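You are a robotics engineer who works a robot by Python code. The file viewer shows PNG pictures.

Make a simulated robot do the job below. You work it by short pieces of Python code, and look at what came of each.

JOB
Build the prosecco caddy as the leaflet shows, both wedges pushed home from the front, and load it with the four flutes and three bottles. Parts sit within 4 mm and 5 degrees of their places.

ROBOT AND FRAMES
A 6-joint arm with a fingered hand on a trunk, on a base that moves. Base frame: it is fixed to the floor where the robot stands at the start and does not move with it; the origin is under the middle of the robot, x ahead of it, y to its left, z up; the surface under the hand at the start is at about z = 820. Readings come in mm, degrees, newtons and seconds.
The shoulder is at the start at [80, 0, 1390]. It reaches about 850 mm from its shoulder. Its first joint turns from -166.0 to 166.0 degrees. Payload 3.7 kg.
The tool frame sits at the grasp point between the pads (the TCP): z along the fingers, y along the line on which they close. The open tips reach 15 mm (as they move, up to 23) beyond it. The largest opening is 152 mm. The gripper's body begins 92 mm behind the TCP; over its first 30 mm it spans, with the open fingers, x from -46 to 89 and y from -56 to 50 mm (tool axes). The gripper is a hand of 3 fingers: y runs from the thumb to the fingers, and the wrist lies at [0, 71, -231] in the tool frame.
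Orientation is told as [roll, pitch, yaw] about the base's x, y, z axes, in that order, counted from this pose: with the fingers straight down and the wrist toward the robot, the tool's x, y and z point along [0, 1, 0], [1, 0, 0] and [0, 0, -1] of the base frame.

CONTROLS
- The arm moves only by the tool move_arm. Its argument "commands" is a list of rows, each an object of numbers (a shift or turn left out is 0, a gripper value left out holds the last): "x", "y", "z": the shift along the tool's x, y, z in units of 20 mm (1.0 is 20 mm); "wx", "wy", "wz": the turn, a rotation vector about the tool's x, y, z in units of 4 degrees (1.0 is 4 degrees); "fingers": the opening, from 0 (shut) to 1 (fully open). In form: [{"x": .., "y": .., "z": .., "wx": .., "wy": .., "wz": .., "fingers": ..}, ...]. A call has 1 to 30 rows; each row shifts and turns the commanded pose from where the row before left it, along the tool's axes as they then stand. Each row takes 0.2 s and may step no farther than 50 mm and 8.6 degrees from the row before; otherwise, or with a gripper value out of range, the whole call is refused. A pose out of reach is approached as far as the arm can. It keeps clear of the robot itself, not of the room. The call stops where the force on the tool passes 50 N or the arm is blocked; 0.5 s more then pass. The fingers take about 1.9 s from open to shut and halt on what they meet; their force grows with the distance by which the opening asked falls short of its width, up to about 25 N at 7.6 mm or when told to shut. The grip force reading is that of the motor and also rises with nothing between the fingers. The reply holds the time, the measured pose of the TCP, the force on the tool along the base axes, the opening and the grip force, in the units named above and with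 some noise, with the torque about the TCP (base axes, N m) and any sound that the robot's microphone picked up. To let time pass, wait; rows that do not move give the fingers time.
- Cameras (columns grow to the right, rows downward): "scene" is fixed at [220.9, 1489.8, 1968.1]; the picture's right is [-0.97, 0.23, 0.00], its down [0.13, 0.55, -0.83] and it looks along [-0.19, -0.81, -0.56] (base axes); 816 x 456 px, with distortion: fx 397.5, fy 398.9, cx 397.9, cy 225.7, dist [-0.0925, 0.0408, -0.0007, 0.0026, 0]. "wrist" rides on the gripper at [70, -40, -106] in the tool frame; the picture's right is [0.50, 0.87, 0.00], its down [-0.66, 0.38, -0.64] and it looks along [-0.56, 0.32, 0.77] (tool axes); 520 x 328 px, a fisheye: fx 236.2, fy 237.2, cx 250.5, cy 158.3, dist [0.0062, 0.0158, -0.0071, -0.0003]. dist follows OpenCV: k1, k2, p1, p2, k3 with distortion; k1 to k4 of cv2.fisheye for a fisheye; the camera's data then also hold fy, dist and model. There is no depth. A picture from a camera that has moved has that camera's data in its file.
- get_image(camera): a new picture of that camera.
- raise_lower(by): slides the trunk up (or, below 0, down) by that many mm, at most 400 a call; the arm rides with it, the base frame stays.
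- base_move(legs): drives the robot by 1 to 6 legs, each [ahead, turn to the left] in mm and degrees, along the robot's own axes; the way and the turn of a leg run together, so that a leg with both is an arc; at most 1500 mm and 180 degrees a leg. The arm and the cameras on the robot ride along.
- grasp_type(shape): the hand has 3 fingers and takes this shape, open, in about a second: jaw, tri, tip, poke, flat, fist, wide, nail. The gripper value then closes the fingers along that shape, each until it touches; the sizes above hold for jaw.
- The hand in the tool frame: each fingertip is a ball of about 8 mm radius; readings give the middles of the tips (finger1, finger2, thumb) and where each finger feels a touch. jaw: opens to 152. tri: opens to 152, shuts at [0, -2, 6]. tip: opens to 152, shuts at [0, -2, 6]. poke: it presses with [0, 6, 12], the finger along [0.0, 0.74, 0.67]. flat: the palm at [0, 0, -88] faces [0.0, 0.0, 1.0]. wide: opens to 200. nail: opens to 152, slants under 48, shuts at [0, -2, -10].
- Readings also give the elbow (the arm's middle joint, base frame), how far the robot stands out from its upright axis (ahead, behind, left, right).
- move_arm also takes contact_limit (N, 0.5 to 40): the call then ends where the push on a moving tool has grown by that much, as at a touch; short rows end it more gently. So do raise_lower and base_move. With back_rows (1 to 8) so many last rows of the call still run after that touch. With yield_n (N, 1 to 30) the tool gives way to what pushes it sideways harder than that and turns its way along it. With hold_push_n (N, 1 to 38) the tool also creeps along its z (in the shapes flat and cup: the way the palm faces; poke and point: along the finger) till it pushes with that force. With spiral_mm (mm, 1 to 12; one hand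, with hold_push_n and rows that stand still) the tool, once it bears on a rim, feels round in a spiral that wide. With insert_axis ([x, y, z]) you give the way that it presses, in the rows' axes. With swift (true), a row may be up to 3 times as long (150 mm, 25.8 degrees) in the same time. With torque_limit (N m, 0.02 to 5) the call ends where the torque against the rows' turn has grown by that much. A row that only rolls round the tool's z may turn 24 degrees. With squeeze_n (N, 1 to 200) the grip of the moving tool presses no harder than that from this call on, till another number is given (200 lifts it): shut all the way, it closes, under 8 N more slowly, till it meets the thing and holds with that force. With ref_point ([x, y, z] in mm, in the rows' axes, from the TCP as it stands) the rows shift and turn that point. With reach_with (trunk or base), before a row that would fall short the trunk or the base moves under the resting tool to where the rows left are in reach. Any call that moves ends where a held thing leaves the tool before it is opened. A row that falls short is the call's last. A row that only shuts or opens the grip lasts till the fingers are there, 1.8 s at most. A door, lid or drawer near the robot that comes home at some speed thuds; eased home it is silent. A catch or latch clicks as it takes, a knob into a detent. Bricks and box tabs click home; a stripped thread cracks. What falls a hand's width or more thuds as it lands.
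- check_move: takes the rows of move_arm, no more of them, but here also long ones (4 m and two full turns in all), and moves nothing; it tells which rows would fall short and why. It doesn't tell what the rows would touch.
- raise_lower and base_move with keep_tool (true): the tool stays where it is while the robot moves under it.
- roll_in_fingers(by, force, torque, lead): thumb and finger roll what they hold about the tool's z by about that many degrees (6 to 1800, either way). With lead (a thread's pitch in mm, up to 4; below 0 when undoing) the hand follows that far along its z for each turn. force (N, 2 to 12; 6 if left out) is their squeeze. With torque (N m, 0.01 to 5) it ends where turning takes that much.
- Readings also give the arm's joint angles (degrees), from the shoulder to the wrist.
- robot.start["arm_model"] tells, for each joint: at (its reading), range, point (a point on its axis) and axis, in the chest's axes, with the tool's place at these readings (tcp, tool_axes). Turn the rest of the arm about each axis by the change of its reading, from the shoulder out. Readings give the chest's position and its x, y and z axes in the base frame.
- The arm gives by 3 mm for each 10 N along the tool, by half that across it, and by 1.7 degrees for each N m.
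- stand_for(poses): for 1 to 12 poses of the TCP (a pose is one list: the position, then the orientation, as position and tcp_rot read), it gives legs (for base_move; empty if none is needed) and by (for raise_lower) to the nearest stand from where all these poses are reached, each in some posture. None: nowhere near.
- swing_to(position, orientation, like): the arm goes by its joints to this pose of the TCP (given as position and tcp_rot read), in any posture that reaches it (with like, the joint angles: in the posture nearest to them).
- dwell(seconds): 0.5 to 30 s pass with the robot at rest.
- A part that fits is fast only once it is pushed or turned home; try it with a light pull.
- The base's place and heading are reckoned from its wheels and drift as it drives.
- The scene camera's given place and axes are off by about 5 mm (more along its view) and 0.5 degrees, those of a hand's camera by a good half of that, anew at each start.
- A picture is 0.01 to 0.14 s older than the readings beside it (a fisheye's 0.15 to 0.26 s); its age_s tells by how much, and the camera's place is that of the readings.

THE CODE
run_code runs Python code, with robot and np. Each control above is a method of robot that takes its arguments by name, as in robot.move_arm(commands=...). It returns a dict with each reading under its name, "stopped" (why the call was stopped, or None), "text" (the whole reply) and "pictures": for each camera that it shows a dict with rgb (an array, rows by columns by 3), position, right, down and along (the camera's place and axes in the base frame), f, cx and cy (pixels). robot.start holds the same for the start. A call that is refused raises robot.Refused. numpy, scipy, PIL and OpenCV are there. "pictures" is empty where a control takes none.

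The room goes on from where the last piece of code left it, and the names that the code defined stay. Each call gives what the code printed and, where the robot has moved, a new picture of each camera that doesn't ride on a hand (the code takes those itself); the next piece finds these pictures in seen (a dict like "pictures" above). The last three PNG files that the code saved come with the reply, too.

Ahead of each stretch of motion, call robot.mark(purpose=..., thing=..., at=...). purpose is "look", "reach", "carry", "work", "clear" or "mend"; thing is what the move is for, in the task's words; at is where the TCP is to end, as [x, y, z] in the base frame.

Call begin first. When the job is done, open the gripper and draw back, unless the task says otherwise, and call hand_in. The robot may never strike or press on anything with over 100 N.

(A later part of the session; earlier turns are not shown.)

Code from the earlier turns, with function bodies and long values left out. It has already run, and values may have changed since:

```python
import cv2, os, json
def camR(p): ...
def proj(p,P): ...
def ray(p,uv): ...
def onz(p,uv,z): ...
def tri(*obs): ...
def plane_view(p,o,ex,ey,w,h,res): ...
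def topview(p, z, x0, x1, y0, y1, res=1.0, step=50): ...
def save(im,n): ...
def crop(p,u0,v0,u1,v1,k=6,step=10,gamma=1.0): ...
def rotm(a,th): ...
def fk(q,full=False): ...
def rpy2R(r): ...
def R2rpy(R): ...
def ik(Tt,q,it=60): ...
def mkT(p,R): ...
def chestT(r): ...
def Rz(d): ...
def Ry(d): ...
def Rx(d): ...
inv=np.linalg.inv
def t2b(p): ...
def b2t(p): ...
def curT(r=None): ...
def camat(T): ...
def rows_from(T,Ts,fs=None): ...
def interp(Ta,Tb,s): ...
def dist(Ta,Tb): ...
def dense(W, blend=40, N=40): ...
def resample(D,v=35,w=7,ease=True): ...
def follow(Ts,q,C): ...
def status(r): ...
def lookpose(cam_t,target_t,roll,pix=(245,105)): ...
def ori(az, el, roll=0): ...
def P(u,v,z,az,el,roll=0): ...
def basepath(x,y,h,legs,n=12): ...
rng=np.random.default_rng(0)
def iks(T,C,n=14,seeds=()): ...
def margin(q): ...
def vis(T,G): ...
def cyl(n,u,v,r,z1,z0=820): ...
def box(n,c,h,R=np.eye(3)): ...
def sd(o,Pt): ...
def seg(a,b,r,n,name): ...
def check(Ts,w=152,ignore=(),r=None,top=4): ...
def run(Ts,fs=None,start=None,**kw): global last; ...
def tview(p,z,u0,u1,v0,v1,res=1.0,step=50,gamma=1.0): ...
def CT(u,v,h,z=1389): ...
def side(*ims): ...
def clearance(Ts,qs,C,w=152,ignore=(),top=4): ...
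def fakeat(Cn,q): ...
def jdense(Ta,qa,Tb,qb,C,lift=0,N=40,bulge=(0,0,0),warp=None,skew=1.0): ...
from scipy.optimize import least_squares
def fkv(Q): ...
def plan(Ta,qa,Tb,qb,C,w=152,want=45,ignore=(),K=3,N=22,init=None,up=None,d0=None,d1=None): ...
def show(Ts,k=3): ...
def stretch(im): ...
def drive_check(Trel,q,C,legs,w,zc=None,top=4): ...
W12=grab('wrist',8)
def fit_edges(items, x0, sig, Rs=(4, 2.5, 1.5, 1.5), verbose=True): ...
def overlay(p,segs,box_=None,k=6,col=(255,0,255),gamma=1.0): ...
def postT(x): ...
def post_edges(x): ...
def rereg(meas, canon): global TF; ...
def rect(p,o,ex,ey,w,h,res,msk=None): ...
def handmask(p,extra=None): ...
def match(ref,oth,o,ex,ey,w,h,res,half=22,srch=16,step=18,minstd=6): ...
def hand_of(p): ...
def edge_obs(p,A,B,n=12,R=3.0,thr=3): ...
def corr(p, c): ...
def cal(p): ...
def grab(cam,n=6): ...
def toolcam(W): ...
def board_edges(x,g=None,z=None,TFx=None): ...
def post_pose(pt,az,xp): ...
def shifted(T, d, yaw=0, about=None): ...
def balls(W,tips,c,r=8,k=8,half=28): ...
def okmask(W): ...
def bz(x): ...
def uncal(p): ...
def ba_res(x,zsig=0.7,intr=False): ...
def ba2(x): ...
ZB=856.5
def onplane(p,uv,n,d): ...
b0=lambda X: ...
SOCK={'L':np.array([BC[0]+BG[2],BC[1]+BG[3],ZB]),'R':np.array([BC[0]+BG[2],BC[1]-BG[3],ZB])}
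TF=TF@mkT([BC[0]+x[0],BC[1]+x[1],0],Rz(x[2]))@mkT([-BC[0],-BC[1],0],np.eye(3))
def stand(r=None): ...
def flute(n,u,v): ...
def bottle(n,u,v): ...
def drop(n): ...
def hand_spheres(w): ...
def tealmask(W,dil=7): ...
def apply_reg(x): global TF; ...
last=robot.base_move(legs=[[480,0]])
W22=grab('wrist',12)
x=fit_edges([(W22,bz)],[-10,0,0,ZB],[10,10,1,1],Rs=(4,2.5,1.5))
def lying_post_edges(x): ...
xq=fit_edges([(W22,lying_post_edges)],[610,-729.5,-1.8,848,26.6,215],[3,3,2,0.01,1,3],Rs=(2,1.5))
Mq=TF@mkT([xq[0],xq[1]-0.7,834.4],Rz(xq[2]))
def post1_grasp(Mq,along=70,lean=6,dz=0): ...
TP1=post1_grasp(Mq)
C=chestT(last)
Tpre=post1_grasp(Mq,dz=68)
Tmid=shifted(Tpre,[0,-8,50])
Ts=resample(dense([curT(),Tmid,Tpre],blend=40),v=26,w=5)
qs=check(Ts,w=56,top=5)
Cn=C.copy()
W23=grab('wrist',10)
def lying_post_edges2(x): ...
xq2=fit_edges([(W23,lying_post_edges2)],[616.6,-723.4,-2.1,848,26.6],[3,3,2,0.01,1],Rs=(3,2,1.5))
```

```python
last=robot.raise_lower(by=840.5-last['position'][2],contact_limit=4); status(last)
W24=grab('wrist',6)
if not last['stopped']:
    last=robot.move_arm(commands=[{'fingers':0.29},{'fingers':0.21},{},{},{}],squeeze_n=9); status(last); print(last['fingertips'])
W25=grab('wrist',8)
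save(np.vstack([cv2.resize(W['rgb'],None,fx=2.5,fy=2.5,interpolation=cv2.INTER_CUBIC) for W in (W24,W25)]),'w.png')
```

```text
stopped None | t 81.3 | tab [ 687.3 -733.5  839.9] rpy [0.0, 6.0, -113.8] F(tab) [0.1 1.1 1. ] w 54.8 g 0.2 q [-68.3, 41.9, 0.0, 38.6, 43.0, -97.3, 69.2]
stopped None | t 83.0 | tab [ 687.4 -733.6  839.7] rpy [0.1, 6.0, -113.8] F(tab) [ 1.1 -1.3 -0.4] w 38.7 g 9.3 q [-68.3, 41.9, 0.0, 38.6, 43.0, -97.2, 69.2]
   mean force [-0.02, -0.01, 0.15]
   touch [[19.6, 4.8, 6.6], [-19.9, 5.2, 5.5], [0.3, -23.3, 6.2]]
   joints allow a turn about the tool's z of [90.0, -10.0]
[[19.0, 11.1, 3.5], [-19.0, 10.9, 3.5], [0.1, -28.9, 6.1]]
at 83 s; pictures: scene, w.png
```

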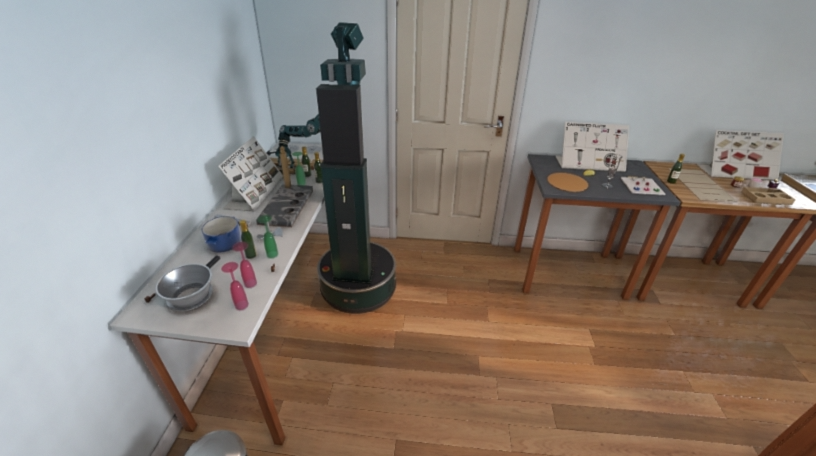

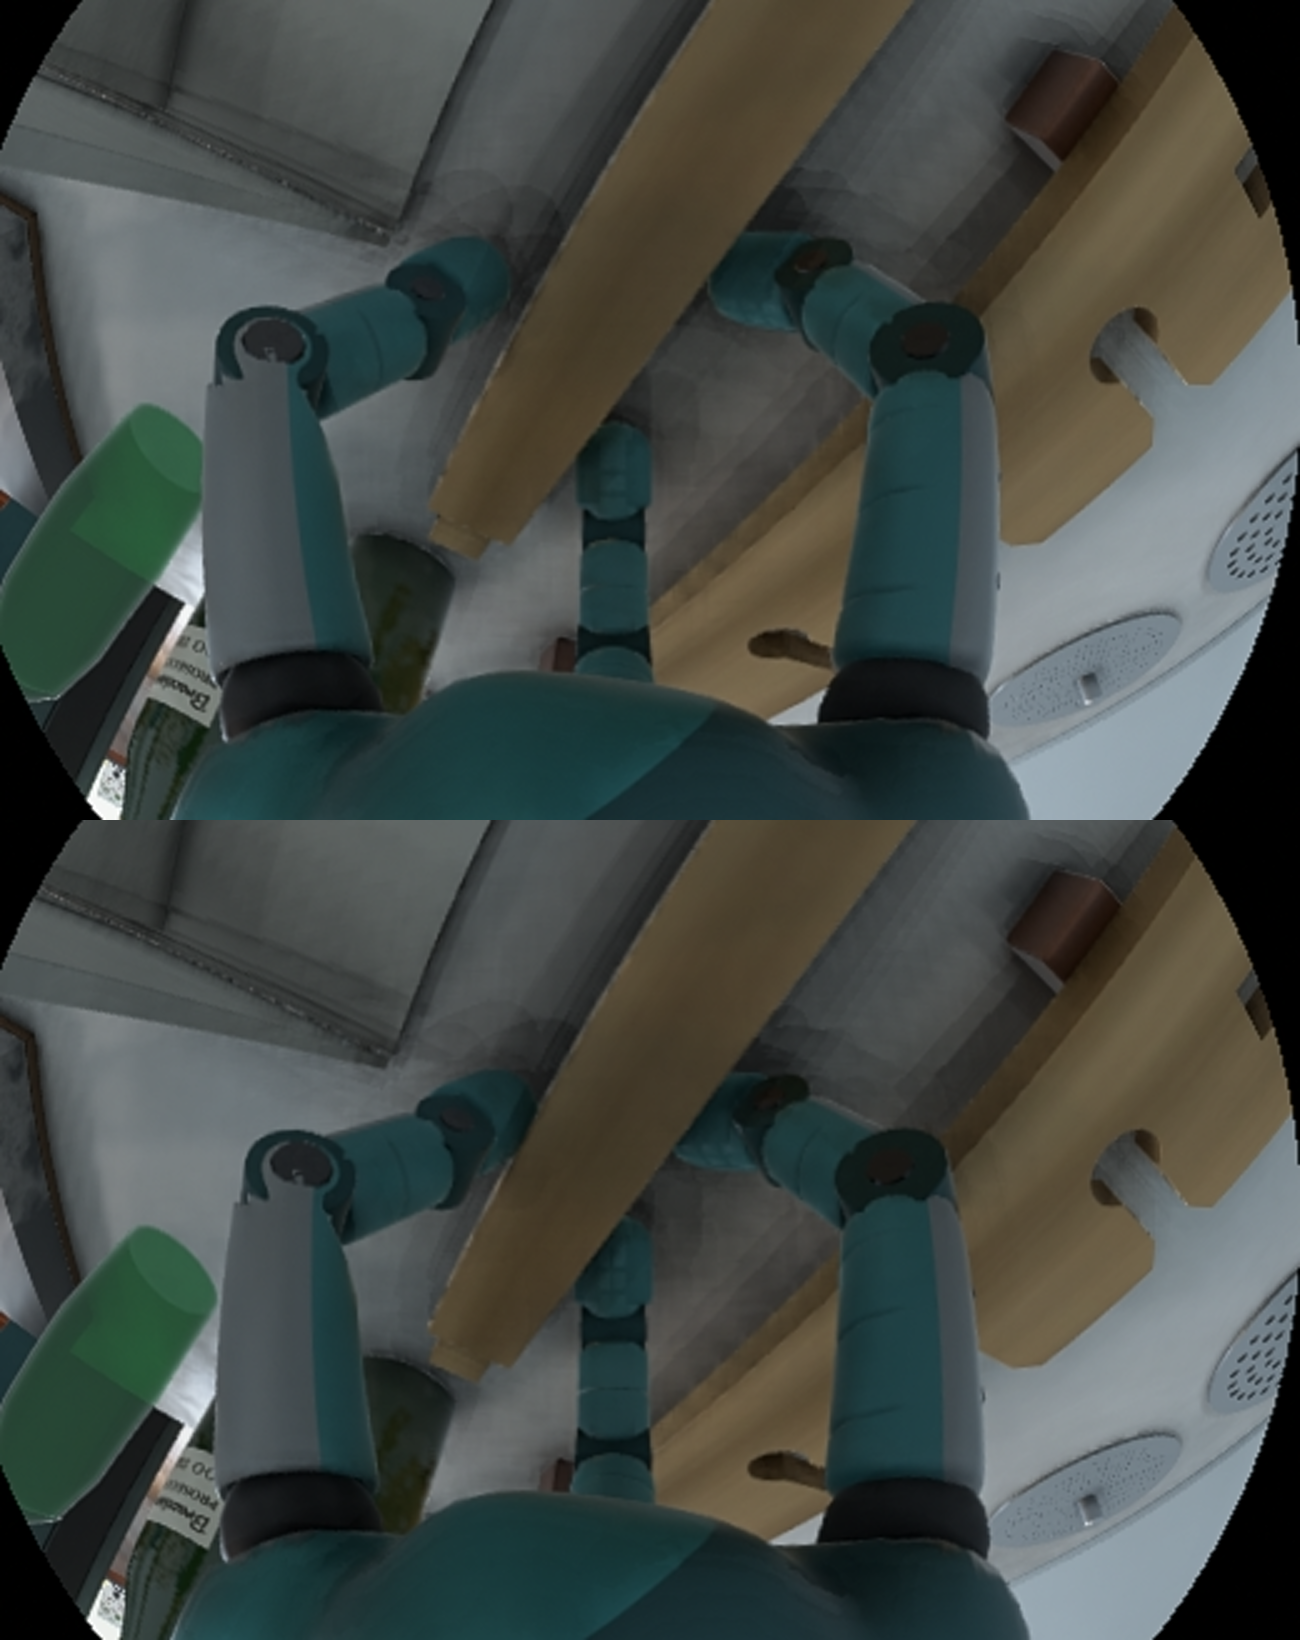

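```python
def post_edges(x,sidev=False):
    T=postT(x); h=13.3; t=x[6]/2; L=x[7]; f=lambda *a:(T@np.r_[a,1])[:3]; top=70-x[0]+5
    E=[(f(3,-h,-h),f(top,-h,-h),24),(f(3,h,-h),f(top,h,-h),24),
            (f(0,8,-h),f(0,12,-h),3),(f(0,-10,-h),f(0,4,-h),4),(f(-L,-t+2,-t),f(-L,t-2,-t),6),(f(-L+2,t,-t),f(-10,t,-t),4),(f(-L+2,-t,-t),f(-10,-t,-t),3)]
    return E
x24=fit_edges([(toolcam(W24),post_edges)],[-71,-8,6,-6,0,0,17.3,22],[5,3,1,1,3,3,0.5,1],Rs=(4,2.5,1.5))
x25=fit_edges([(toolcam(W25),post_edges)],x24,[5,3,1.5,5,3,3,0.1,0.2],Rs=(4,2.5,1.5))
save(side(overlay(toolcam(W24),post_edges(x24),(160,120,270,230),7,gamma=0.7),overlay(toolcam(W25),post_edges(x25),(160,120,270,230),7,gamma=0.7)),'a.png')
HELD=seg([-82,-9,5],[172,-9,5],16,12,'post')
C=chestT(last); q0=np.array(last['joint angles']); st=stand(); print(st)
XP=[-70,-9,4.5,-9,0,0]
for h in (-30,-20,-10,0):
  for z in (1330,1370):
    Cn=CT(st[0],st[1],h,z)
    for dz in (0,70):
        T=post_pose(SOCK['L']+[0,0,dz],0,XP); s_,e=ik(inv(Cn)@T,[-100,10,0,70,70,42,20]); print(h,z,dz,s_.round(0),round(e,1),clearance([T],[s_],Cn,38,top=3,ignore=('table',)))
print(b2t(T[:3,3]),R2rpy(TF[:3,:3].T@T[:3,:3]))
```

```text
fit [-61.75 -10.48   2.29  -6.16   0.57  -0.13  17.55  21.06] sd [0.87 0.26 0.66 0.72 0.38 0.12 0.26 0.49] rms px 0.31 n 67
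fit [-61.63 -10.37   1.29  -6.07   0.43  -0.15  17.54  21.08] sd [0.78 0.27 0.52 0.9  0.29 0.1  0.1  0.19] rms px 0.41 n 65
[ 214.1 -555.7  -90.6 1370.4]
-30 1330 0 [-107.    6.    0.   77.   77.   29.   15.] 0.0 [('board', (-28, 'post', 0)), ('paddle', (37, 'post', 0)), ('column', (50, 'elbow', 0))]
-30 1330 70 [-107.    5.    0.   94.  105.   29.  -17.] 0.0 [('board', (42, 'post', 0)), ('column', (50, 'elbow', 0)), ('paddle', (66, 'post', 0))]
-30 1370 0 [-107.    9.    0.   64.   61.   33.   33.] 0.0 [('board', (-28, 'post', 0)), ('paddle', (37, 'post', 0)), ('paddleshaft', (51, 'thumbbase', 0))]
-30 1370 70 [-107.    5.    0.   85.   89.   28.    1.] 0.0 [('board', (42, 'post', 0)), ('column', (50, 'elbow', 0)), ('paddle', (66, 'post', 0))]
-20 1330 0 [-98.   4.   0.  80.  78.  30.  14.] 0.0 [('board', (-28, 'post', 0)), ('paddle', (37, 'post', 0)), ('paddleshaft', (51, 'thumbbase', 0))]
-20 1330 70 [-98.   2.   0.  97. 106.  30. -18.] 0.0 [('board', (42, 'post', 0)), ('paddle', (66, 'post', 0)), ('column', (72, 'elbow', 0))]
-20 1370 0 [-98.   6.   0.  67.  63.  33.  32.] 0.0 [('board', (-28, 'post', 0)), ('paddle', (37, 'post', 0)), ('paddleshaft', (51, 'thumbbase', 0))]
-20 1370 70 [-98.   3.   0.  87.  90.  29.  -0.] 0.0 [('board', (42, 'post', 0)), ('paddle', (66, 'post', 0)), ('column', (71, 'elbow', 0))]
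-10 1330 0 [-88.   1.   0.  83.  79.  30.  13.] 0.0 [('board', (-28, 'post', 0)), ('paddle', (37, 'post', 0)), ('paddleshaft', (51, 'thumbbase', 0))]
-10 1330 70 [-88.   0.   0.  99. 106.  30. -19.] 0.0 [('board', (42, 'post', 0)), ('paddle', (66, 'post', 0)), ('column', (81, 'upper', 0))]
-10 1370 0 [-88.   4.   0.  70.  64.  33.  30.] 0.0 [('board', (-28, 'post', 0)), ('paddle', (37, 'post', 0)), ('paddleshaft', (51, 'thumbbase', 0))]
-10 1370 70 [-88.   0.   0.  90.  91.  29.  -1.] 0.0 [('board', (42, 'post', 0)), ('paddle', (66, 'post', 0)), ('column', (81, 'upper', 0))]
0 1330 0 [-78.  -1.   0.  85.  79.  29.  12.] 0.0 [('board', (-28, 'post', 0)), ('paddle', (37, 'post', 0)), ('paddleshaft', (51, 'thumbbase', 0))]
0 1330 70 [-78.  -2.   0. 102. 107.  30. -19.] 0.0 [('board', (42, 'post', 0)), ('paddle', (66, 'post', 0)), ('column', (81, 'upper', 0))]
0 1370 0 [-78.   1.   0.  73.  64.  32.  30.] 0.0 [('board', (-28, 'post', 0)), ('paddle', (37, 'post', 0)), ('paddleshaft', (51, 'thumbbase', 0))]
0 1370 70 [-78.  -2.   0.  93.  92.  29.  -2.] 0.0 [('board', (42, 'post', 0)), ('paddle', (66, 'post', 0)), ('column', (81, 'upper', 0))]
[ 572.02229004 -170.98904152  996.5       ] [ 90.   0. -81.]
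at 83 s; pictures: a.png
```

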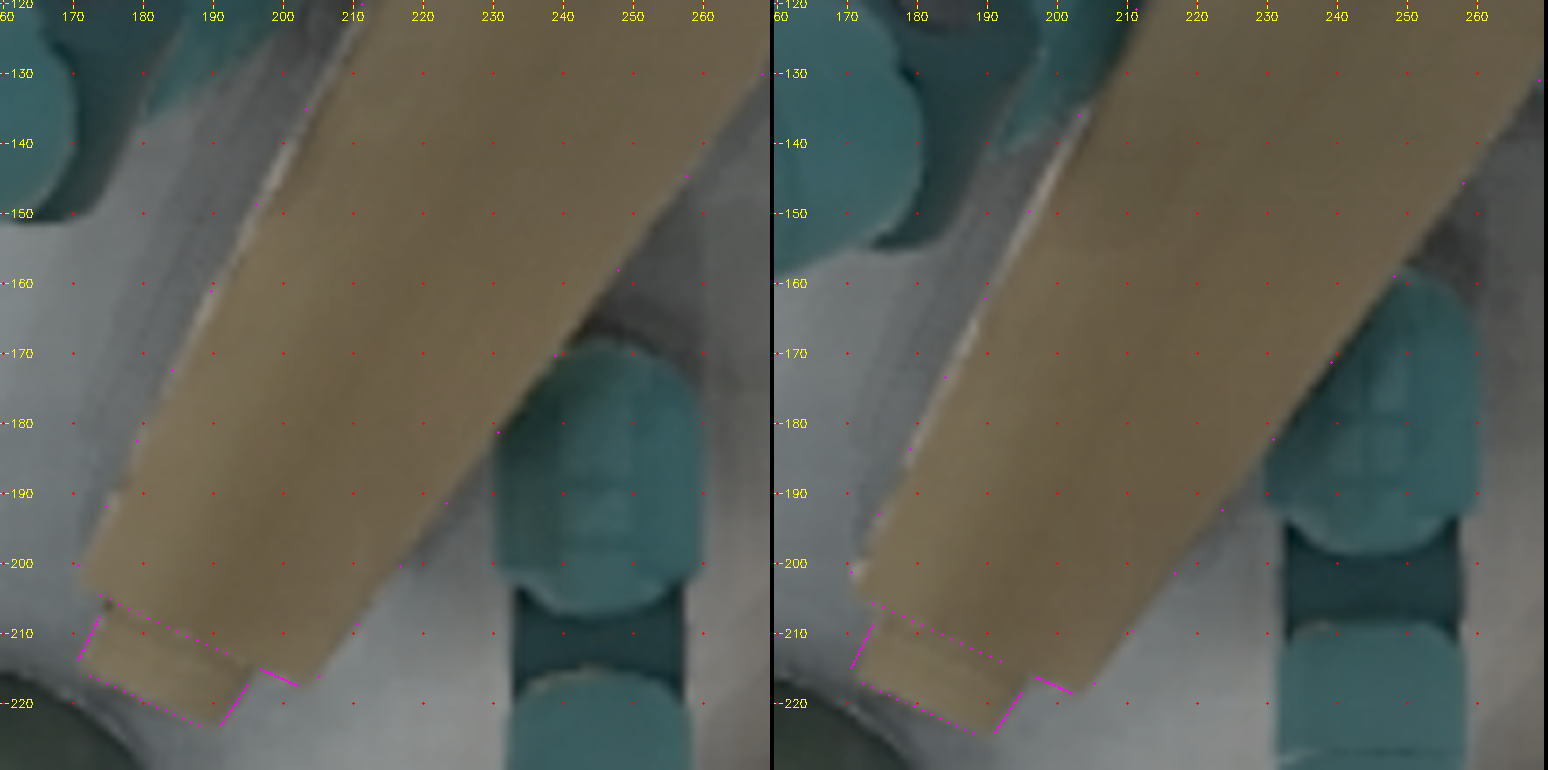

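```python
Cu=C.copy(); Cu[2,3]+=105; Tu=curT(); Tu[2,3]+=105
HF=-24; turn=HF-st[2]
Cf=CT(st[0],st[1],HF,Cu[2,3])
XP=[-70,-9,5,-7,0.3,0]
Tpi=post_pose(SOCK['L']+[0,0,175],0,XP); qpi,e=ik(inv(Cf)@Tpi,[-100,10,0,70,90,30,0]); print(qpi.round(0),e)
def turn_clear(q):
    Trel=fk(q); m=1e9
    for h in np.linspace(st[2],HF,9):
        Cn=CT(st[0],st[1],h,Cu[2,3]); m=min(m,clearance([Cn@Trel],[q],Cn,38,top=1)[0][1][0])
    return m
cands=[]
for k in range(260):
    q=np.array([rng.uniform(-102,-85),rng.uniform(12,40),0,rng.uniform(80,115),rng.uniform(50,90),rng.uniform(-60,-15),rng.uniform(5,55)])
    wq=np.array([1.5,1.5,0,1.2,.8,.8,.6]); cost=np.linalg.norm((q-q0)*wq)+np.linalg.norm((q-qpi)*wq)
    Tm=Cu@fk(q); cost+=0.25*(np.linalg.norm(Tm[:3,3]-Tu[:3,3])+np.linalg.norm((Cf@fk(q))[:3,3]-Tpi[:3,3]))
    cands.append((cost,q))
cands.sort(key=lambda c:c[0]); n=0
for c_,q in cands:
    m=turn_clear(q)
    if m>=45:
        print(round(c_),q.round(0),m,b2t((Cu@fk(q))[:3,3]).round(0),b2t((Cf@fk(q))[:3,3]).round(0)); n+=1
        if n==1: qm=q.round(0)
        if n>4: break
```

```text
[-103.    5.    0.   85.   90.   32.    0.] 0.0013730978511403257
319 [-86.  15.   0. 100.  79. -44.  52.] 45 [ 814. -588. 1227.] [ 483.  -18. 1227.]
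325 [-87.  23.   0.  94.  51. -47.  41.] 50 [ 866. -626. 1250.] [ 538.   14. 1251.]
327 [-88.  16.   0. 101.  87. -16.  48.] 51 [ 826. -663. 1287.] [ 556.  -37. 1287.]
330 [-93.  20.   0.  93.  83. -22.  48.] 48 [ 856. -593. 1266.] [ 503.   19. 1266.]
336 [-86.  21.   0.  99.  64. -48.  42.] 58 [ 846. -612. 1276.] [ 517.    1. 1276.]
at 83 s; pictures: none, as the robot has not moved
```

```python
cands=[]
for k in range(2500):
    q=np.array([rng.uniform(-95,-55),rng.uniform(8,40),0,rng.uniform(80,115),rng.uniform(40,100),rng.uniform(-70,-12),rng.uniform(5,75)])
    cost=np.linalg.norm((q-q0)*wq)+np.linalg.norm((q-qpi)*wq); Tq=fk(q)
    cost+=0.5*(np.linalg.norm((Cu@Tq)[:3,3]-Tu[:3,3])+np.linalg.norm((Cf@Tq)[:3,3]-Tpi[:3,3]))
    if (Cu@Tq)[2,3]>1190: cands.append((cost,q))
cands.sort(key=lambda c:c[0]); n=0
for c_,q in cands[:250]:
    m=turn_clear(q)
    if m>=42:
        print(round(c_),q.round(0),m,b2t((Cu@fk(q))[:3,3]).round(0),b2t((Cf@fk(q))[:3,3]).round(0)); n+=1
        if n==1: qm=q.round(0)
        if n>4: break
Tm=Cu@fk(qm)
D1=plan(Tu,q0,Tm,qm,Cu,w=38,d0=(0,-0.1,1),want=40)
Ts1=resample(D1,v=30,w=6); qs=check(Ts1,w=38,r=fakeat(Cu,q0),top=4); show(Ts1)
D2=plan(Cf@fk(qm),qm,Tpi,qpi,Cf,w=38,want=40)
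Ts2=resample(D2,v=30,w=6); qs=check(Ts2,w=38,r=fakeat(Cf,qm),top=4); show(Ts2); print(qs.round(0))
```

```text
391 [-73.   9.   0. 108.  66. -44.  63.] 46 [ 773. -729. 1199.] [ 596. -112. 1200.]
405 [-67.  10.   0. 109.  72. -65.  47.] 51 [ 758. -718. 1210.] [ 580. -121. 1210.]
419 [-82.   9.   0. 112.  46. -62.  40.] 46 [ 774. -649. 1201.] [ 522.  -79. 1201.]
424 [-76.  12.   0. 109.  71. -65.  71.] 63 [ 762. -623. 1196.] [ 493.  -80. 1196.]
424 [-75.  11.   0. 105.  83. -48.  59.] 46 [ 785. -665. 1224.] [ 542.  -75. 1224.]
rows 18 ikerr 0.0 margin 14.0 maxdq 7.0 qend [-73.   9.   0. 108.  66. -44.  63.] [('bottleR2', (31, 'post', 0)), ('leaflet', (38, 'post', 0)), ('wall', (39, 'post', 7)), ('bottleR2neck', (44, 'post', 0))]
[[688, -734, 949], [705, -736, 987], [735, -735, 1027], [758, -733, 1071], [771, -732, 1125], [775, -731, 1185]]
rows 12 ikerr 0.0 margin 23.0 maxdq 11.0 qend [-103.    5.    0.   85.   90.   32.    0.] [('column', (62, 'elbow', 11)), ('postR', (80, 'wrist', 1)), ('paddleshaft', (129, 'post', 9)), ('bottleR1neck', (130, 'upper', 1))]
[[597, -112, 1200], [595, -121, 1168], [587, -141, 1136], [576, -164, 1109]]
[[ -74.    8.    0.  107.   67.  -40.   60.]
 [ -76.    6.    0.  105.   69.  -33.   55.]
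 [ -80.    5.    0.  103.   71.  -24.   47.]
 [ -83.    4.    0.  100.   74.  -16.   40.]
 [ -87.    3.    0.   98.   76.   -8.   34.]
 [ -90.    3.    0.   96.   74.    0.   32.]
 [ -93.    3.    0.   93.   81.    7.   21.]
 [ -96.    3.    0.   91.   84.   14.   15.]
 [ -98.    4.    0.   89.   86.   20.   10.]
 [-101.    4.    0.   87.   88.   26.    5.]
 [-102.    5.    0.   86.   90.   30.    1.]
 [-103.    5.    0.   85.   90.   32.    0.]]
at 83 s; pictures: none, as the robot has not moved
```

```python
robot.mark(purpose='carry',thing='post to the left socket',at=post_pose(SOCK['L'],0,XP)[:3,3].round().tolist())
last=robot.raise_lower(by=105); status(last); print(last['fingertips'])
W26=grab('wrist',8)
x26=fit_edges([(toolcam(W26),post_edges)],x25,[5,3,1.5,5,3,3,0.1,0.2],Rs=(4,2.5,1.5))
save(cv2.resize(W26['rgb'],None,fx=3,fy=3,interpolation=cv2.INTER_CUBIC),'w.png')
```

```text
stopped None | t 84.7 | tab [ 687.  -734.8  945.1] rpy [-0.1, 6.0, -113.6] F(tab) [-0.   0.6 -1.6] w 38.0 g 8.9 q [-68.3, 41.7, 0.0, 39.2, 43.0, -97.6, 69.5]
   touch [[17.7, 4.3, 4.6], [-19.2, 5.0, 5.8], [0.1, -22.6, 6.2]]
[[17.4, 10.4, 4.3], [-19.0, 10.9, 3.5], [0.1, -28.9, 6.1]]
fit [-61.56 -11.12  -2.19  -5.46   1.61  -0.49  17.6   21.14] sd [1.17 0.42 0.85 1.38 0.39 0.11 0.12 0.21] rms px 0.61 n 54
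at 85 s; pictures: scene, w.png
```

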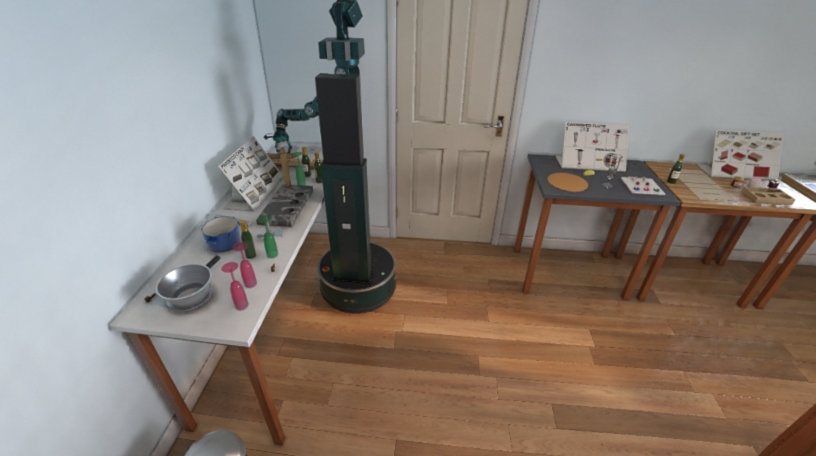

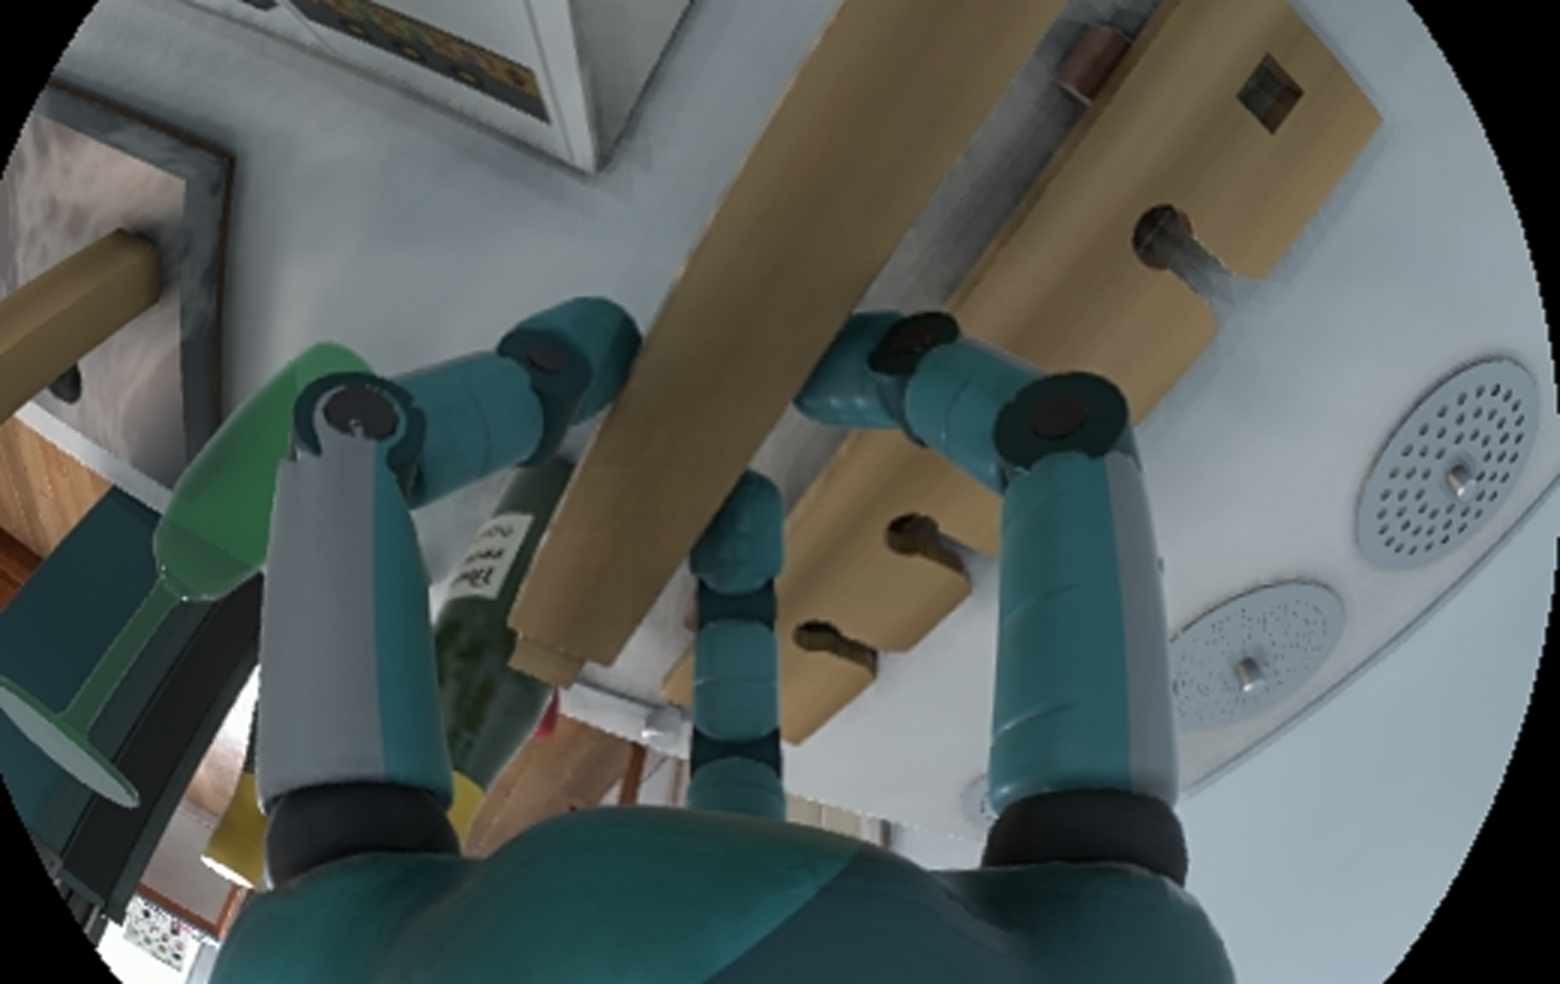

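```python
last=robot.dwell(seconds=1.5); status(last); print(last['fingertips'])
W27=grab('wrist',8)
def edges_rows(W,rows=(10,50,90,170,200)):
    out=[]
    for r in rows:
        row=W['rgb'][r].astype(float); wood=(row[:,0]-row[:,2]); 
        c=int(np.interp(r,[0,210],[315,190])); l=c
        while wood[l]>18: l-=1
        out.append(round(l+(18-wood[l])/(wood[l+1]-wood[l]),2))
    return out
for W in (W24,W25,W26,W27): print(edges_rows(W,(10,40,70,90)))
d=np.abs(W27['rgb'].astype(int)-W26['rgb']).sum(2); save(cv2.resize(np.clip(d*4,0,255).astype(np.uint8),None,fx=2,fy=2),'a.png')
```

```text
stopped None | t 86.2 | tab [ 686.8 -734.7  945.4] rpy [-0.2, 6.0, -113.6] F(tab) [ 0.   0.2 -0.4] w 37.5 g 9.2 q [-68.3, 41.7, 0.0, 39.3, 43.0, -97.6, 69.6]
   mean force [-0.04, 0.0, -1.42]
   touch [[18.0, 4.5, 5.0], [-18.3, 5.2, 5.0], [-0.2, -24.6, 6.1]]
[[18.5, 9.6, 4.0], [-17.7, 11.3, 3.6], [0.1, -28.9, 6.1]]
[np.float64(278.62), np.float64(259.0), np.float64(240.88), np.float64(229.57)]
[np.float64(279.0), np.float64(259.5), np.float64(241.43), np.float64(230.2)]
[np.float64(273.73), np.float64(255.4), np.float64(237.8), np.float64(226.1)]
[np.float64(273.5), np.float64(255.0), np.float64(237.62), np.float64(226.14)]
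at 86 s; pictures: scene, a.png
```

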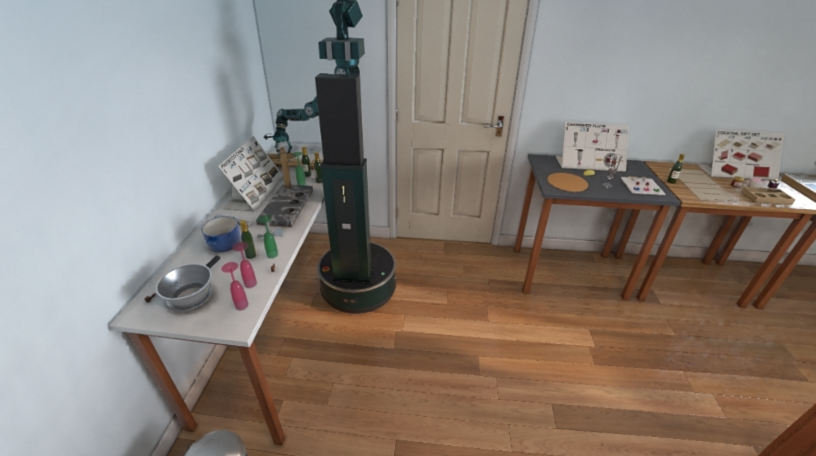

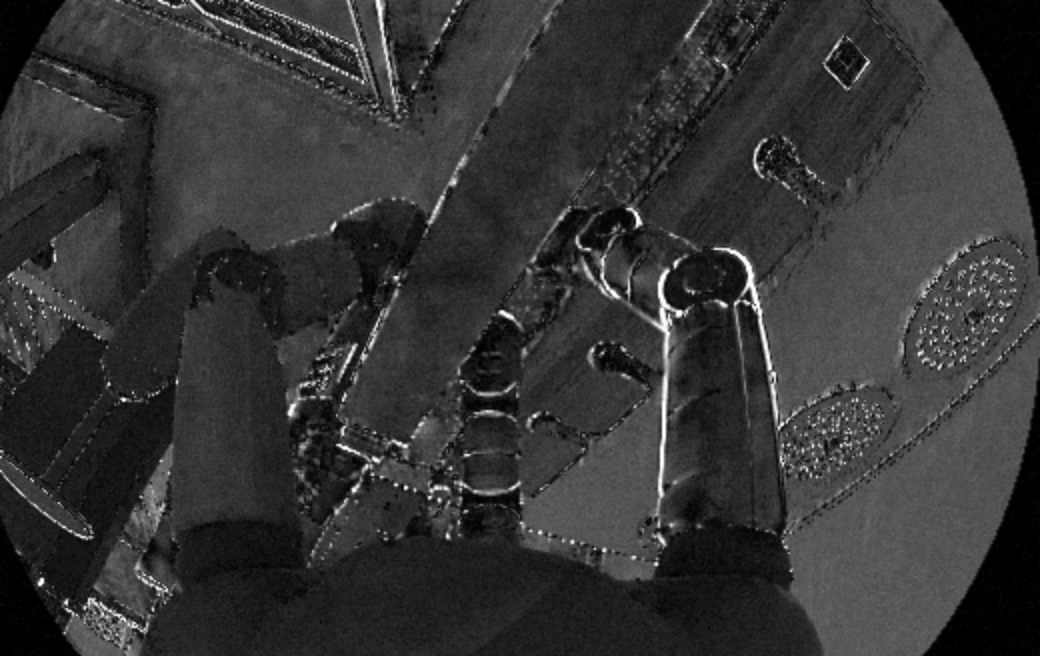

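```python
run(Ts1); print(last['fingertips'])
if not last['stopped']:
    last=robot.base_move(legs=[[0,turn]]); status(last); print(last['fingertips'],stand())
W28=grab('wrist',10)
save(cv2.resize(W28['rgb'],None,fx=3,fy=3,interpolation=cv2.INTER_CUBIC),'w.png')
```

```text
stopped None | t 90.3 | tab [ 772.4 -728.4 1204.1] rpy [75.0, 23.8, -131.2] F(tab) [ 0.9  0.5 -1.2] w 37.4 g 9.1 q [-73.2, 8.8, 0.0, 108.4, 66.1, -44.0, 62.9]
   touch [[17.5, 3.8, 6.0], [-19.8, 4.9, 5.3], [-0.2, -24.0, 6.0]]
   joints allow a turn about the tool's z of [40.0, -290.0]
[[18.5, 9.6, 4.0], [-19.5, 10.6, 3.7], [-0.1, -29.6, 7.4]]
stopped None | t 94.2 | tab [ 590.8 -107.1 1203.3] rpy [74.9, 23.9, -64.1] F(tab) [-0.3 -0.6 -1.3] w 36.7 g 9.2 q [-73.1, 8.7, 0.0, 108.5, 66.1, -44.0, 63.0]
   touch [[18.1, 4.4, 5.5], [-19.7, 4.8, 5.7], [0.0, -23.5, 6.0]]
[[18.1, 11.0, 3.8], [-19.5, 10.6, 3.7], [0.3, -28.9, 6.0]] [ 215.3 -554.9  -23.4 1474.1]
at 94 s; pictures: scene, w.png
```

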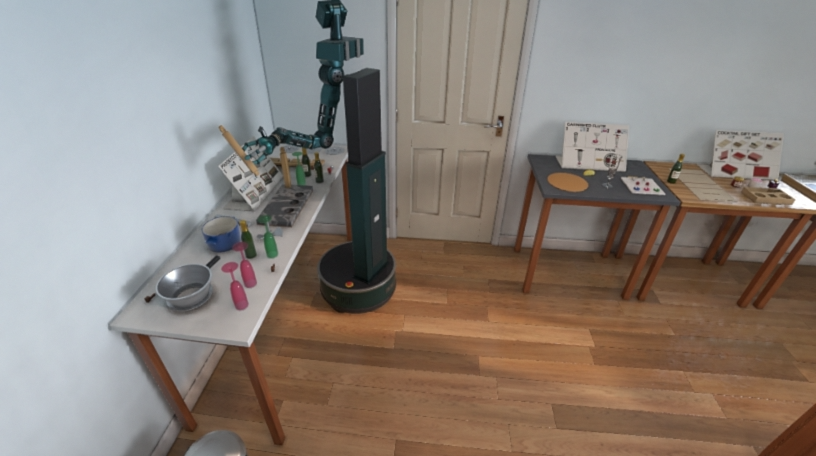

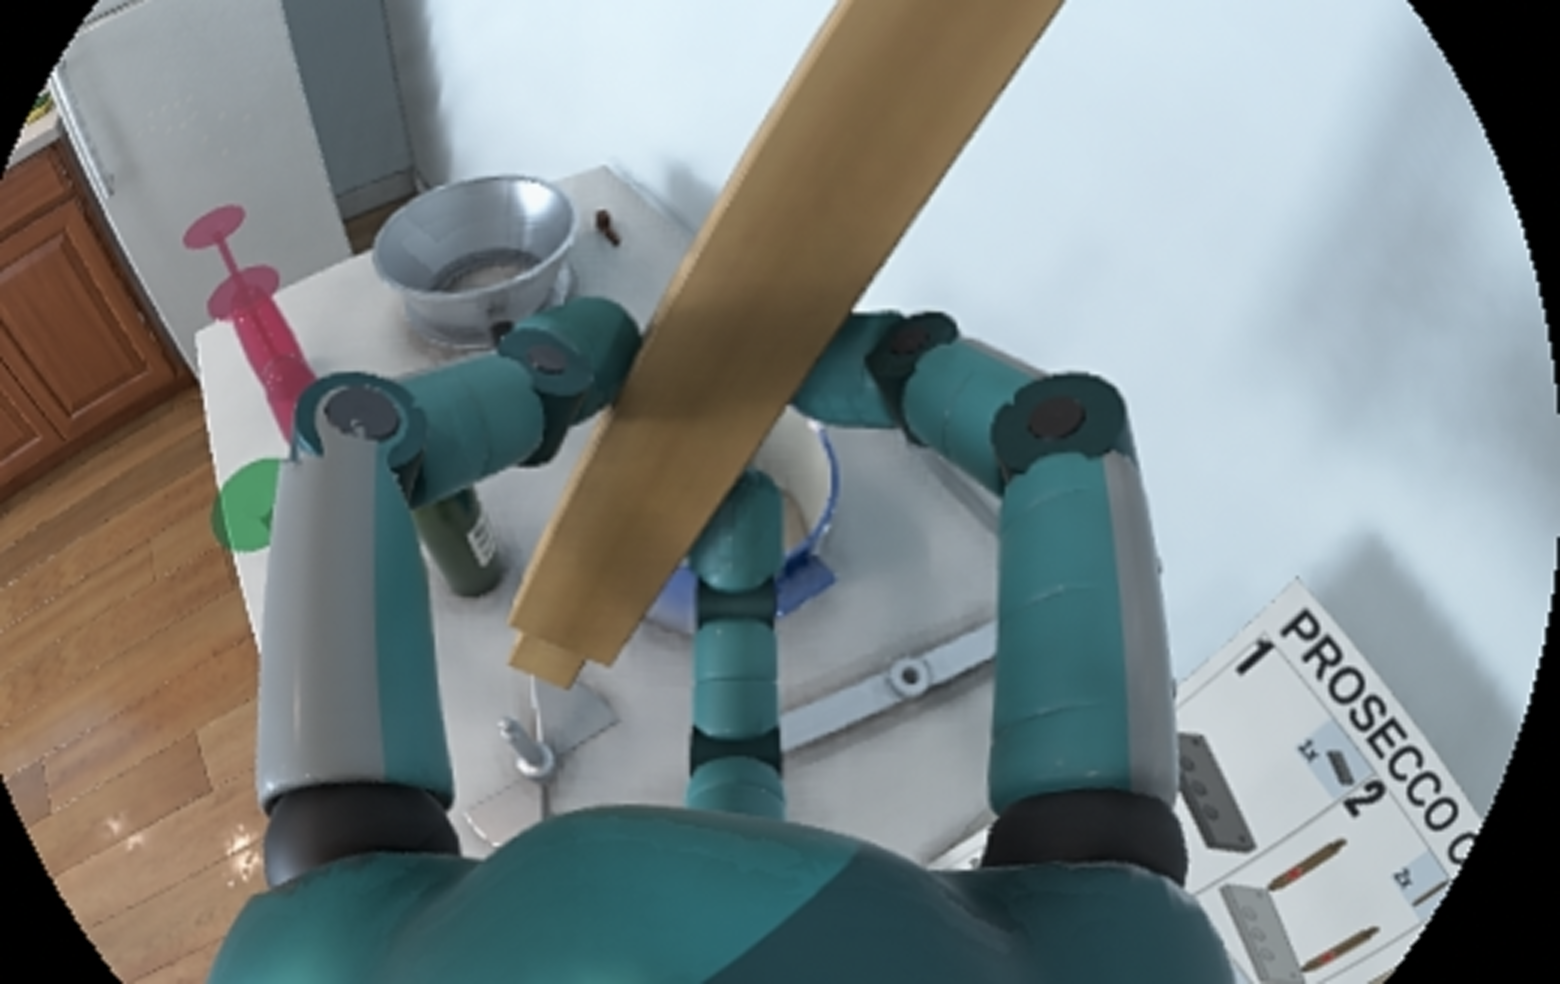

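```python
pc=toolcam(W28)
def post_edges3(x):
    T=postT(x); h=13.3; t=x[6]/2; L=x[7]; f=lambda *a:(T@np.r_[a,1])[:3]; top=70-x[0]+5
    return [(f(85,-h,h),f(top,-h,h),12),(f(5,-h,h),f(40,-h,h),6),(f(90,h,-h),f(top,h,-h),12),(f(2,h,-h),f(20,h,-h),5),
            (f(0,8,-h),f(0,12,-h),3),(f(0,-10,-h),f(0,4,-h),4),(f(-L,-t+2,-t),f(-L,t-2,-t),6),(f(-L+2,t,-t),f(-10,t,-t),4),(f(-L+2,-t,-t),f(-10,-t,-t),3)]
for r in (10,40,70): print(r,[(c,W28['rgb'][r,c].tolist()) for c in range(int(277-0.6*r)-1,int(277-0.6*r)+9)])
x28=fit_edges([(pc,post_edges3)],[-66,-9.8,2.5,-6,1.5,-0.3,17.5,22],[5,3,2,0.8,3,3,0.3,1],Rs=(3,2,1.5))
save(side(overlay(pc,post_edges3(x28),(160,130,250,235),7),overlay(pc,post_edges3(x28),(210,0,360,120),5)),'a.png')
xr=fit_edges([(toolcam(W12),lambda x:post_edges3(x)[:1]+[(A,B,n) for A,B,n in post_edges3(x)[2:]])],[-91,-9,3,-2.6,0.1,-0.1,17.5,22],[5,3,2,0.8,3,3,0.3,1],Rs=(3,2,1.5))
```

```text
10 [(270, [225, 239, 246]), (271, [224, 234, 236]), (272, [202, 204, 200]), (273, [177, 170, 157]), (274, [192, 179, 157]), (275, [196, 177, 148]), (276, [179, 157, 124]), (277, [167, 144, 110]), (278, [149, 126, 92]), (279, [144, 122, 88])]
40 [(252, [221, 235, 240]), (253, [219, 226, 226]), (254, [184, 182, 173]), (255, [181, 171, 152]), (256, [185, 169, 143]), (257, [180, 161, 131]), (258, [168, 147, 115]), (259, [152, 132, 99]), (260, [139, 119, 86]), (261, [140, 120, 87])]
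70 [(234, [144, 156, 163]), (235, [149, 156, 158]), (236, [159, 157, 149]), (237, [178, 167, 148]), (238, [194, 176, 148]), (239, [190, 168, 136]), (240, [175, 153, 120]), (241, [157, 136, 104]), (242, [136, 115, 83]), (243, [136, 115, 83])]
fit [-69.64  -8.43   3.99  -6.39   1.62  -0.67  17.94  25.19] sd [1.56 0.29 1.09 0.59 0.63 0.14 0.3  0.7 ] rms px 0.34 n 46
fit [-89.94  -9.5    1.96  -2.35   0.72  -0.22  17.35  20.97] sd [1.52 0.31 0.93 0.6  0.46 0.16 0.23 0.58] rms px 0.27 n 47
at 94 s; pictures: a.png
```

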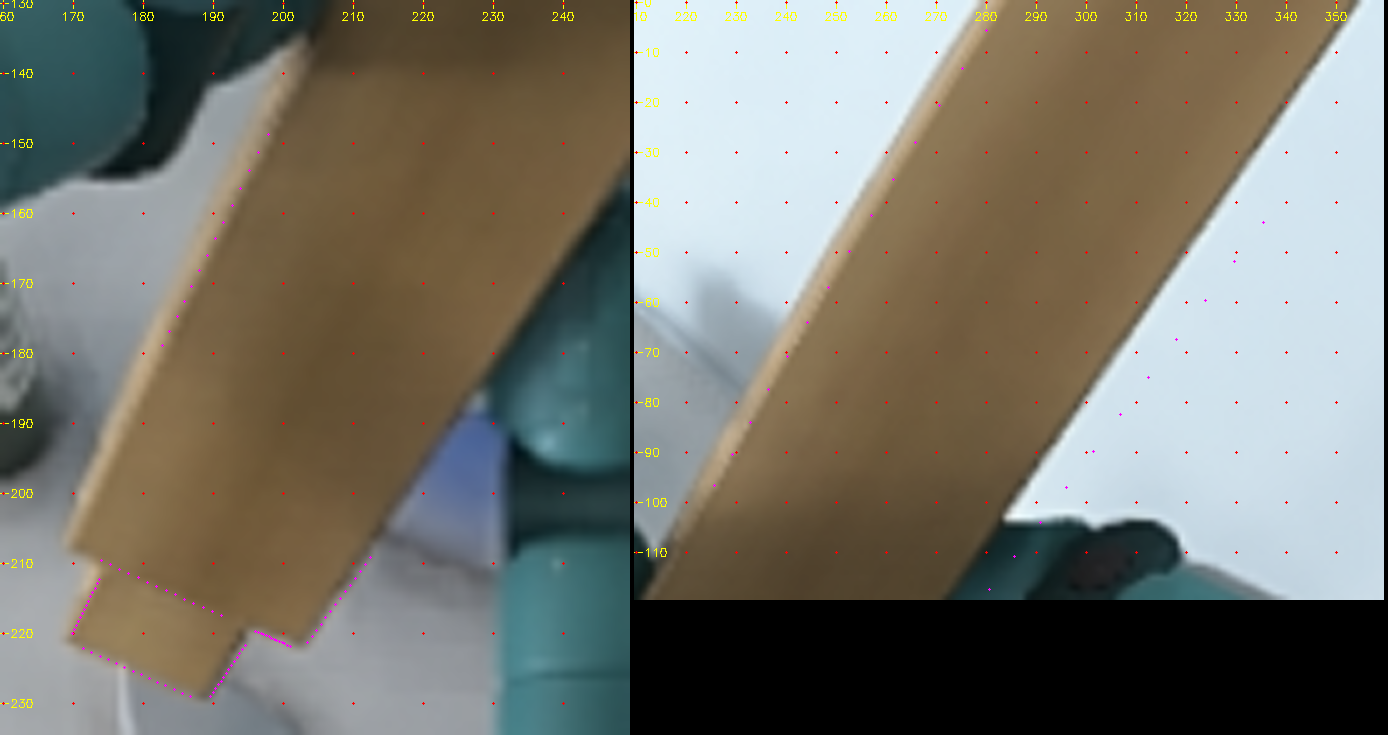

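```python
def post_edges4(x):
    T=postT(x); h=13.3; f=lambda *a:(T@np.r_[a,1])[:3]; top=70-x[0]+5
    return post_edges3(x)+[(f(90,-h,-h),f(top,-h,-h),8),(f(3,-h,-h),f(45,-h,-h),6)]
def pts_fit(p,items,x0,sig):
    # items: (pixel, function x->(A,B)): the pixel lies on the edge AB
    def res(x):
        r=[]
        for uv,f in items:
            A,B=f(x); m=proj(p,A[None]+np.linspace(-0.3,1.3,161)[:,None]*(B-A)); j=np.argmin(np.linalg.norm(m[:-1]-uv,axis=1)); t=m[j+1]-m[j]; t/=np.linalg.norm(t)
            r.append((np.array(uv)-m[j])@[-t[1],t[0]]/0.5)
        return np.r_[r,(x-np.array(x0))/sig]
    o=least_squares(res,x0); print('pts fit',o.x.round(2),'rms',np.sqrt(np.mean(o.fun[:len(items)]**2)).round(2)*.5); return o.x
E=lambda i:(lambda x:post_edges4(x)[i][:2])
x28=pts_fit(pc,[((272.2,10),E(0)),((253.8,40),E(0)),((235.7,70),E(0)),((180.5,180),E(1)),((347,10),E(2)),((319.5,50),E(2)),((291.5,90),E(2)),((212,210),E(3)),((200,221.3),E(4)),((180,212),E(5)),((180,225.7),E(6)),((192.5,225),E(7)),((171.5,217),E(8)),((276.8,10),E(9)),((258.3,40),E(9)),((240.3,70),E(9))],[-66,-9.8,2.5,-6,-4,-0.3,17.5,22],np.array([5,3,3,3,5,3,0.3,1]))
x28=fit_edges([(pc,post_edges4)],x28,[5,3,2,1,3,3,0.3,1],Rs=(1.5,1.5))
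save(side(overlay(pc,post_edges4(x28),(160,130,250,235),7),overlay(pc,post_edges4(x28),(210,0,360,120),5)),'a.png')
```

```text
pts fit [-68.08  -9.39   2.04  -2.99  -4.43  -0.23  17.48  21.25] rms 0.4
fit [-67.98  -9.83   1.72  -2.73  -4.35  -0.05  17.61  20.82] sd [0.86 0.19 0.64 0.21 0.38 0.1  0.21 0.41] rms px 0.23 n 64
at 94 s; pictures: a.png
```

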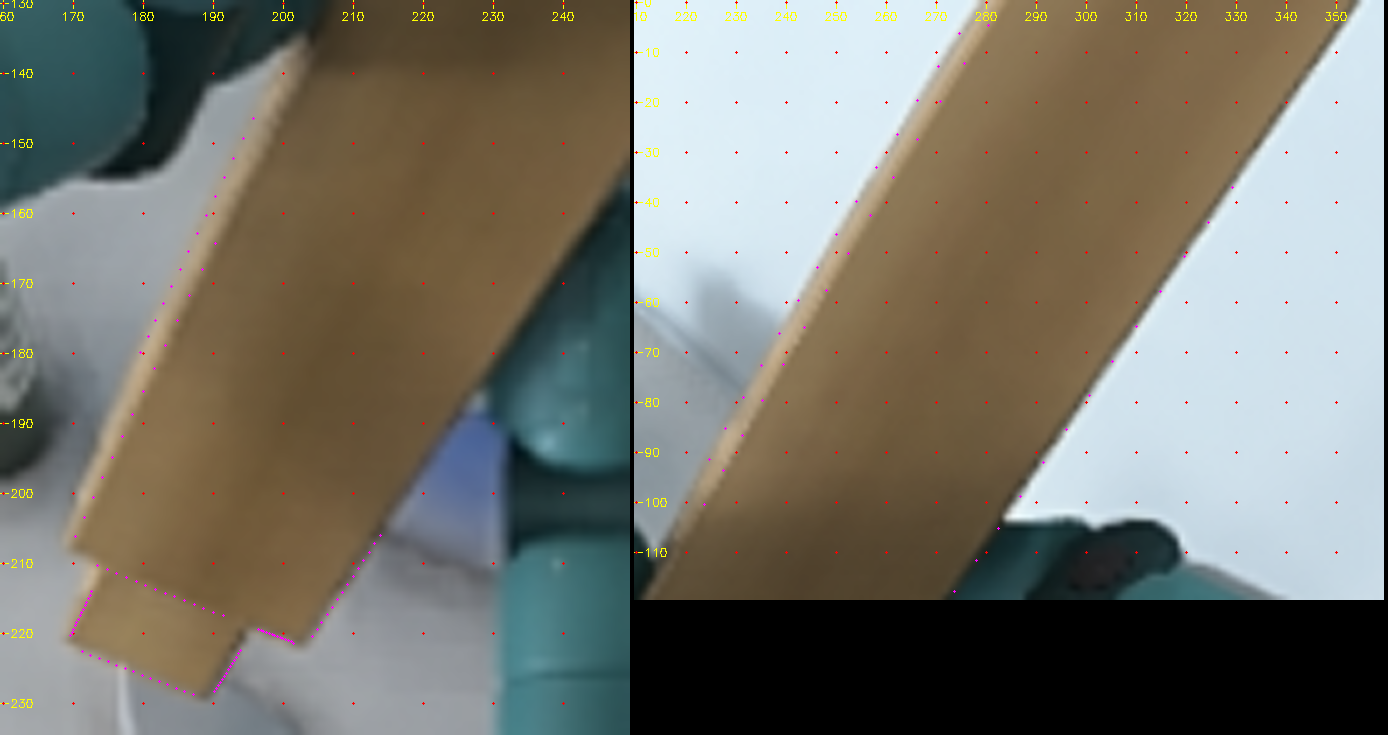

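```python
XP=list(x28[:6]); XP[3]=-3.0
HELD=[((postT(XP)@[s,0,0,1])[:3],16,'post') for s in np.linspace(-10,240,12)]
C=chestT(last); q0=np.array(last['joint angles'])
Tpi=post_pose(SOCK['L']+[0,0,72],0,XP); qpi,e=ik(inv(C)@Tpi,[-100,10,0,60,60,35,30]); print(qpi.round(0),e)
D2=plan(curT(),q0,Tpi,qpi,C,w=38,want=40)
Ts2=resample(D2,v=26,w=5); qs=check(Ts2,w=38,top=4); show(Ts2); print(qs.round(0))
print(robot.check_move(commands=rows_from(curT(),Ts2))['text'])
Cn=C.copy(); Cn[2,3]-=45; T=post_pose(SOCK['L'],0,XP); s_,e=ik(inv(Cn)@T,qpi); print(s_.round(0),e,clearance([T],[s_],Cn,38,top=4)); H_=HELD; HELD=[]; print(clearance([T],[s_],Cn,38,top=4)); HELD=H_
print(proj(camat(Tpi),t2b(SOCK['L'])))
```

```text
[-104.   20.    0.   33.   49.   54.   50.] 0.0032210431616817837
rows 15 ikerr 0.0 margin 1.0 maxdq 10.0 qend [-104.   20.    0.   33.   49.   54.   50.] [('board', (46, 'post', 14)), ('column', (53, 'upper', 14)), ('paddle', (69, 'post', 14)), ('paddleshaft', (77, 'post', 10))]
[[593, -106, 1196], [603, -102, 1149], [606, -107, 1102], [599, -124, 1058], [579, -156, 1010]]
[[ -74.    8.    0.  107.   65.  -41.   62.]
 [ -76.    7.    0.  105.   64.  -35.   60.]
 [ -79.    7.    0.  101.   62.  -27.   58.]
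 [ -82.    7.    0.   97.   60.  -20.   56.]
 [ -85.    7.    0.   93.   59.  -12.   54.]
 [ -87.    8.    0.   89.   57.   -5.   52.]
 [ -90.    8.    0.   84.   55.    2.   52.]
 [ -92.    9.    0.   79.   54.    9.   50.]
 [ -94.   10.    0.   73.   52.   16.   49.]
 [ -96.   11.    0.   67.   51.   23.   47.]
 [ -98.   13.    0.   60.   50.   30.   46.]
 [-100.   15.    0.   52.   49.   37.   46.]
 [-102.   17.    0.   42.   49.   46.   47.]
 [-103.   19.    0.   36.   49.   51.   49.]
 [-104.   20.    0.   33.   49.   54.   50.]]
every row is in reach
fingertips at the last pose, as now bent (base frame): [[463.0, -376.0, 1015.0], [466.0, -377.0, 978.0], [479.0, -339.0, 997.0]]
[-104.   19.    0.   33.   48.   50.   53.] 40.03857242049056 [('board', (-26, 'post', 0)), ('table', (9, 'post', 0)), ('paddle', (37, 'post', 0)), ('paddleshaft', (47, 'thumbbase', 0))]
[('board', (4, 'fingerbase', 0)), ('table', (39, 'fingerbase', 0)), ('paddleshaft', (47, 'thumbbase', 0)), ('column', (53, 'upper', 0))]
[167.0938901  247.42847716]
at 94 s; pictures: scene
```

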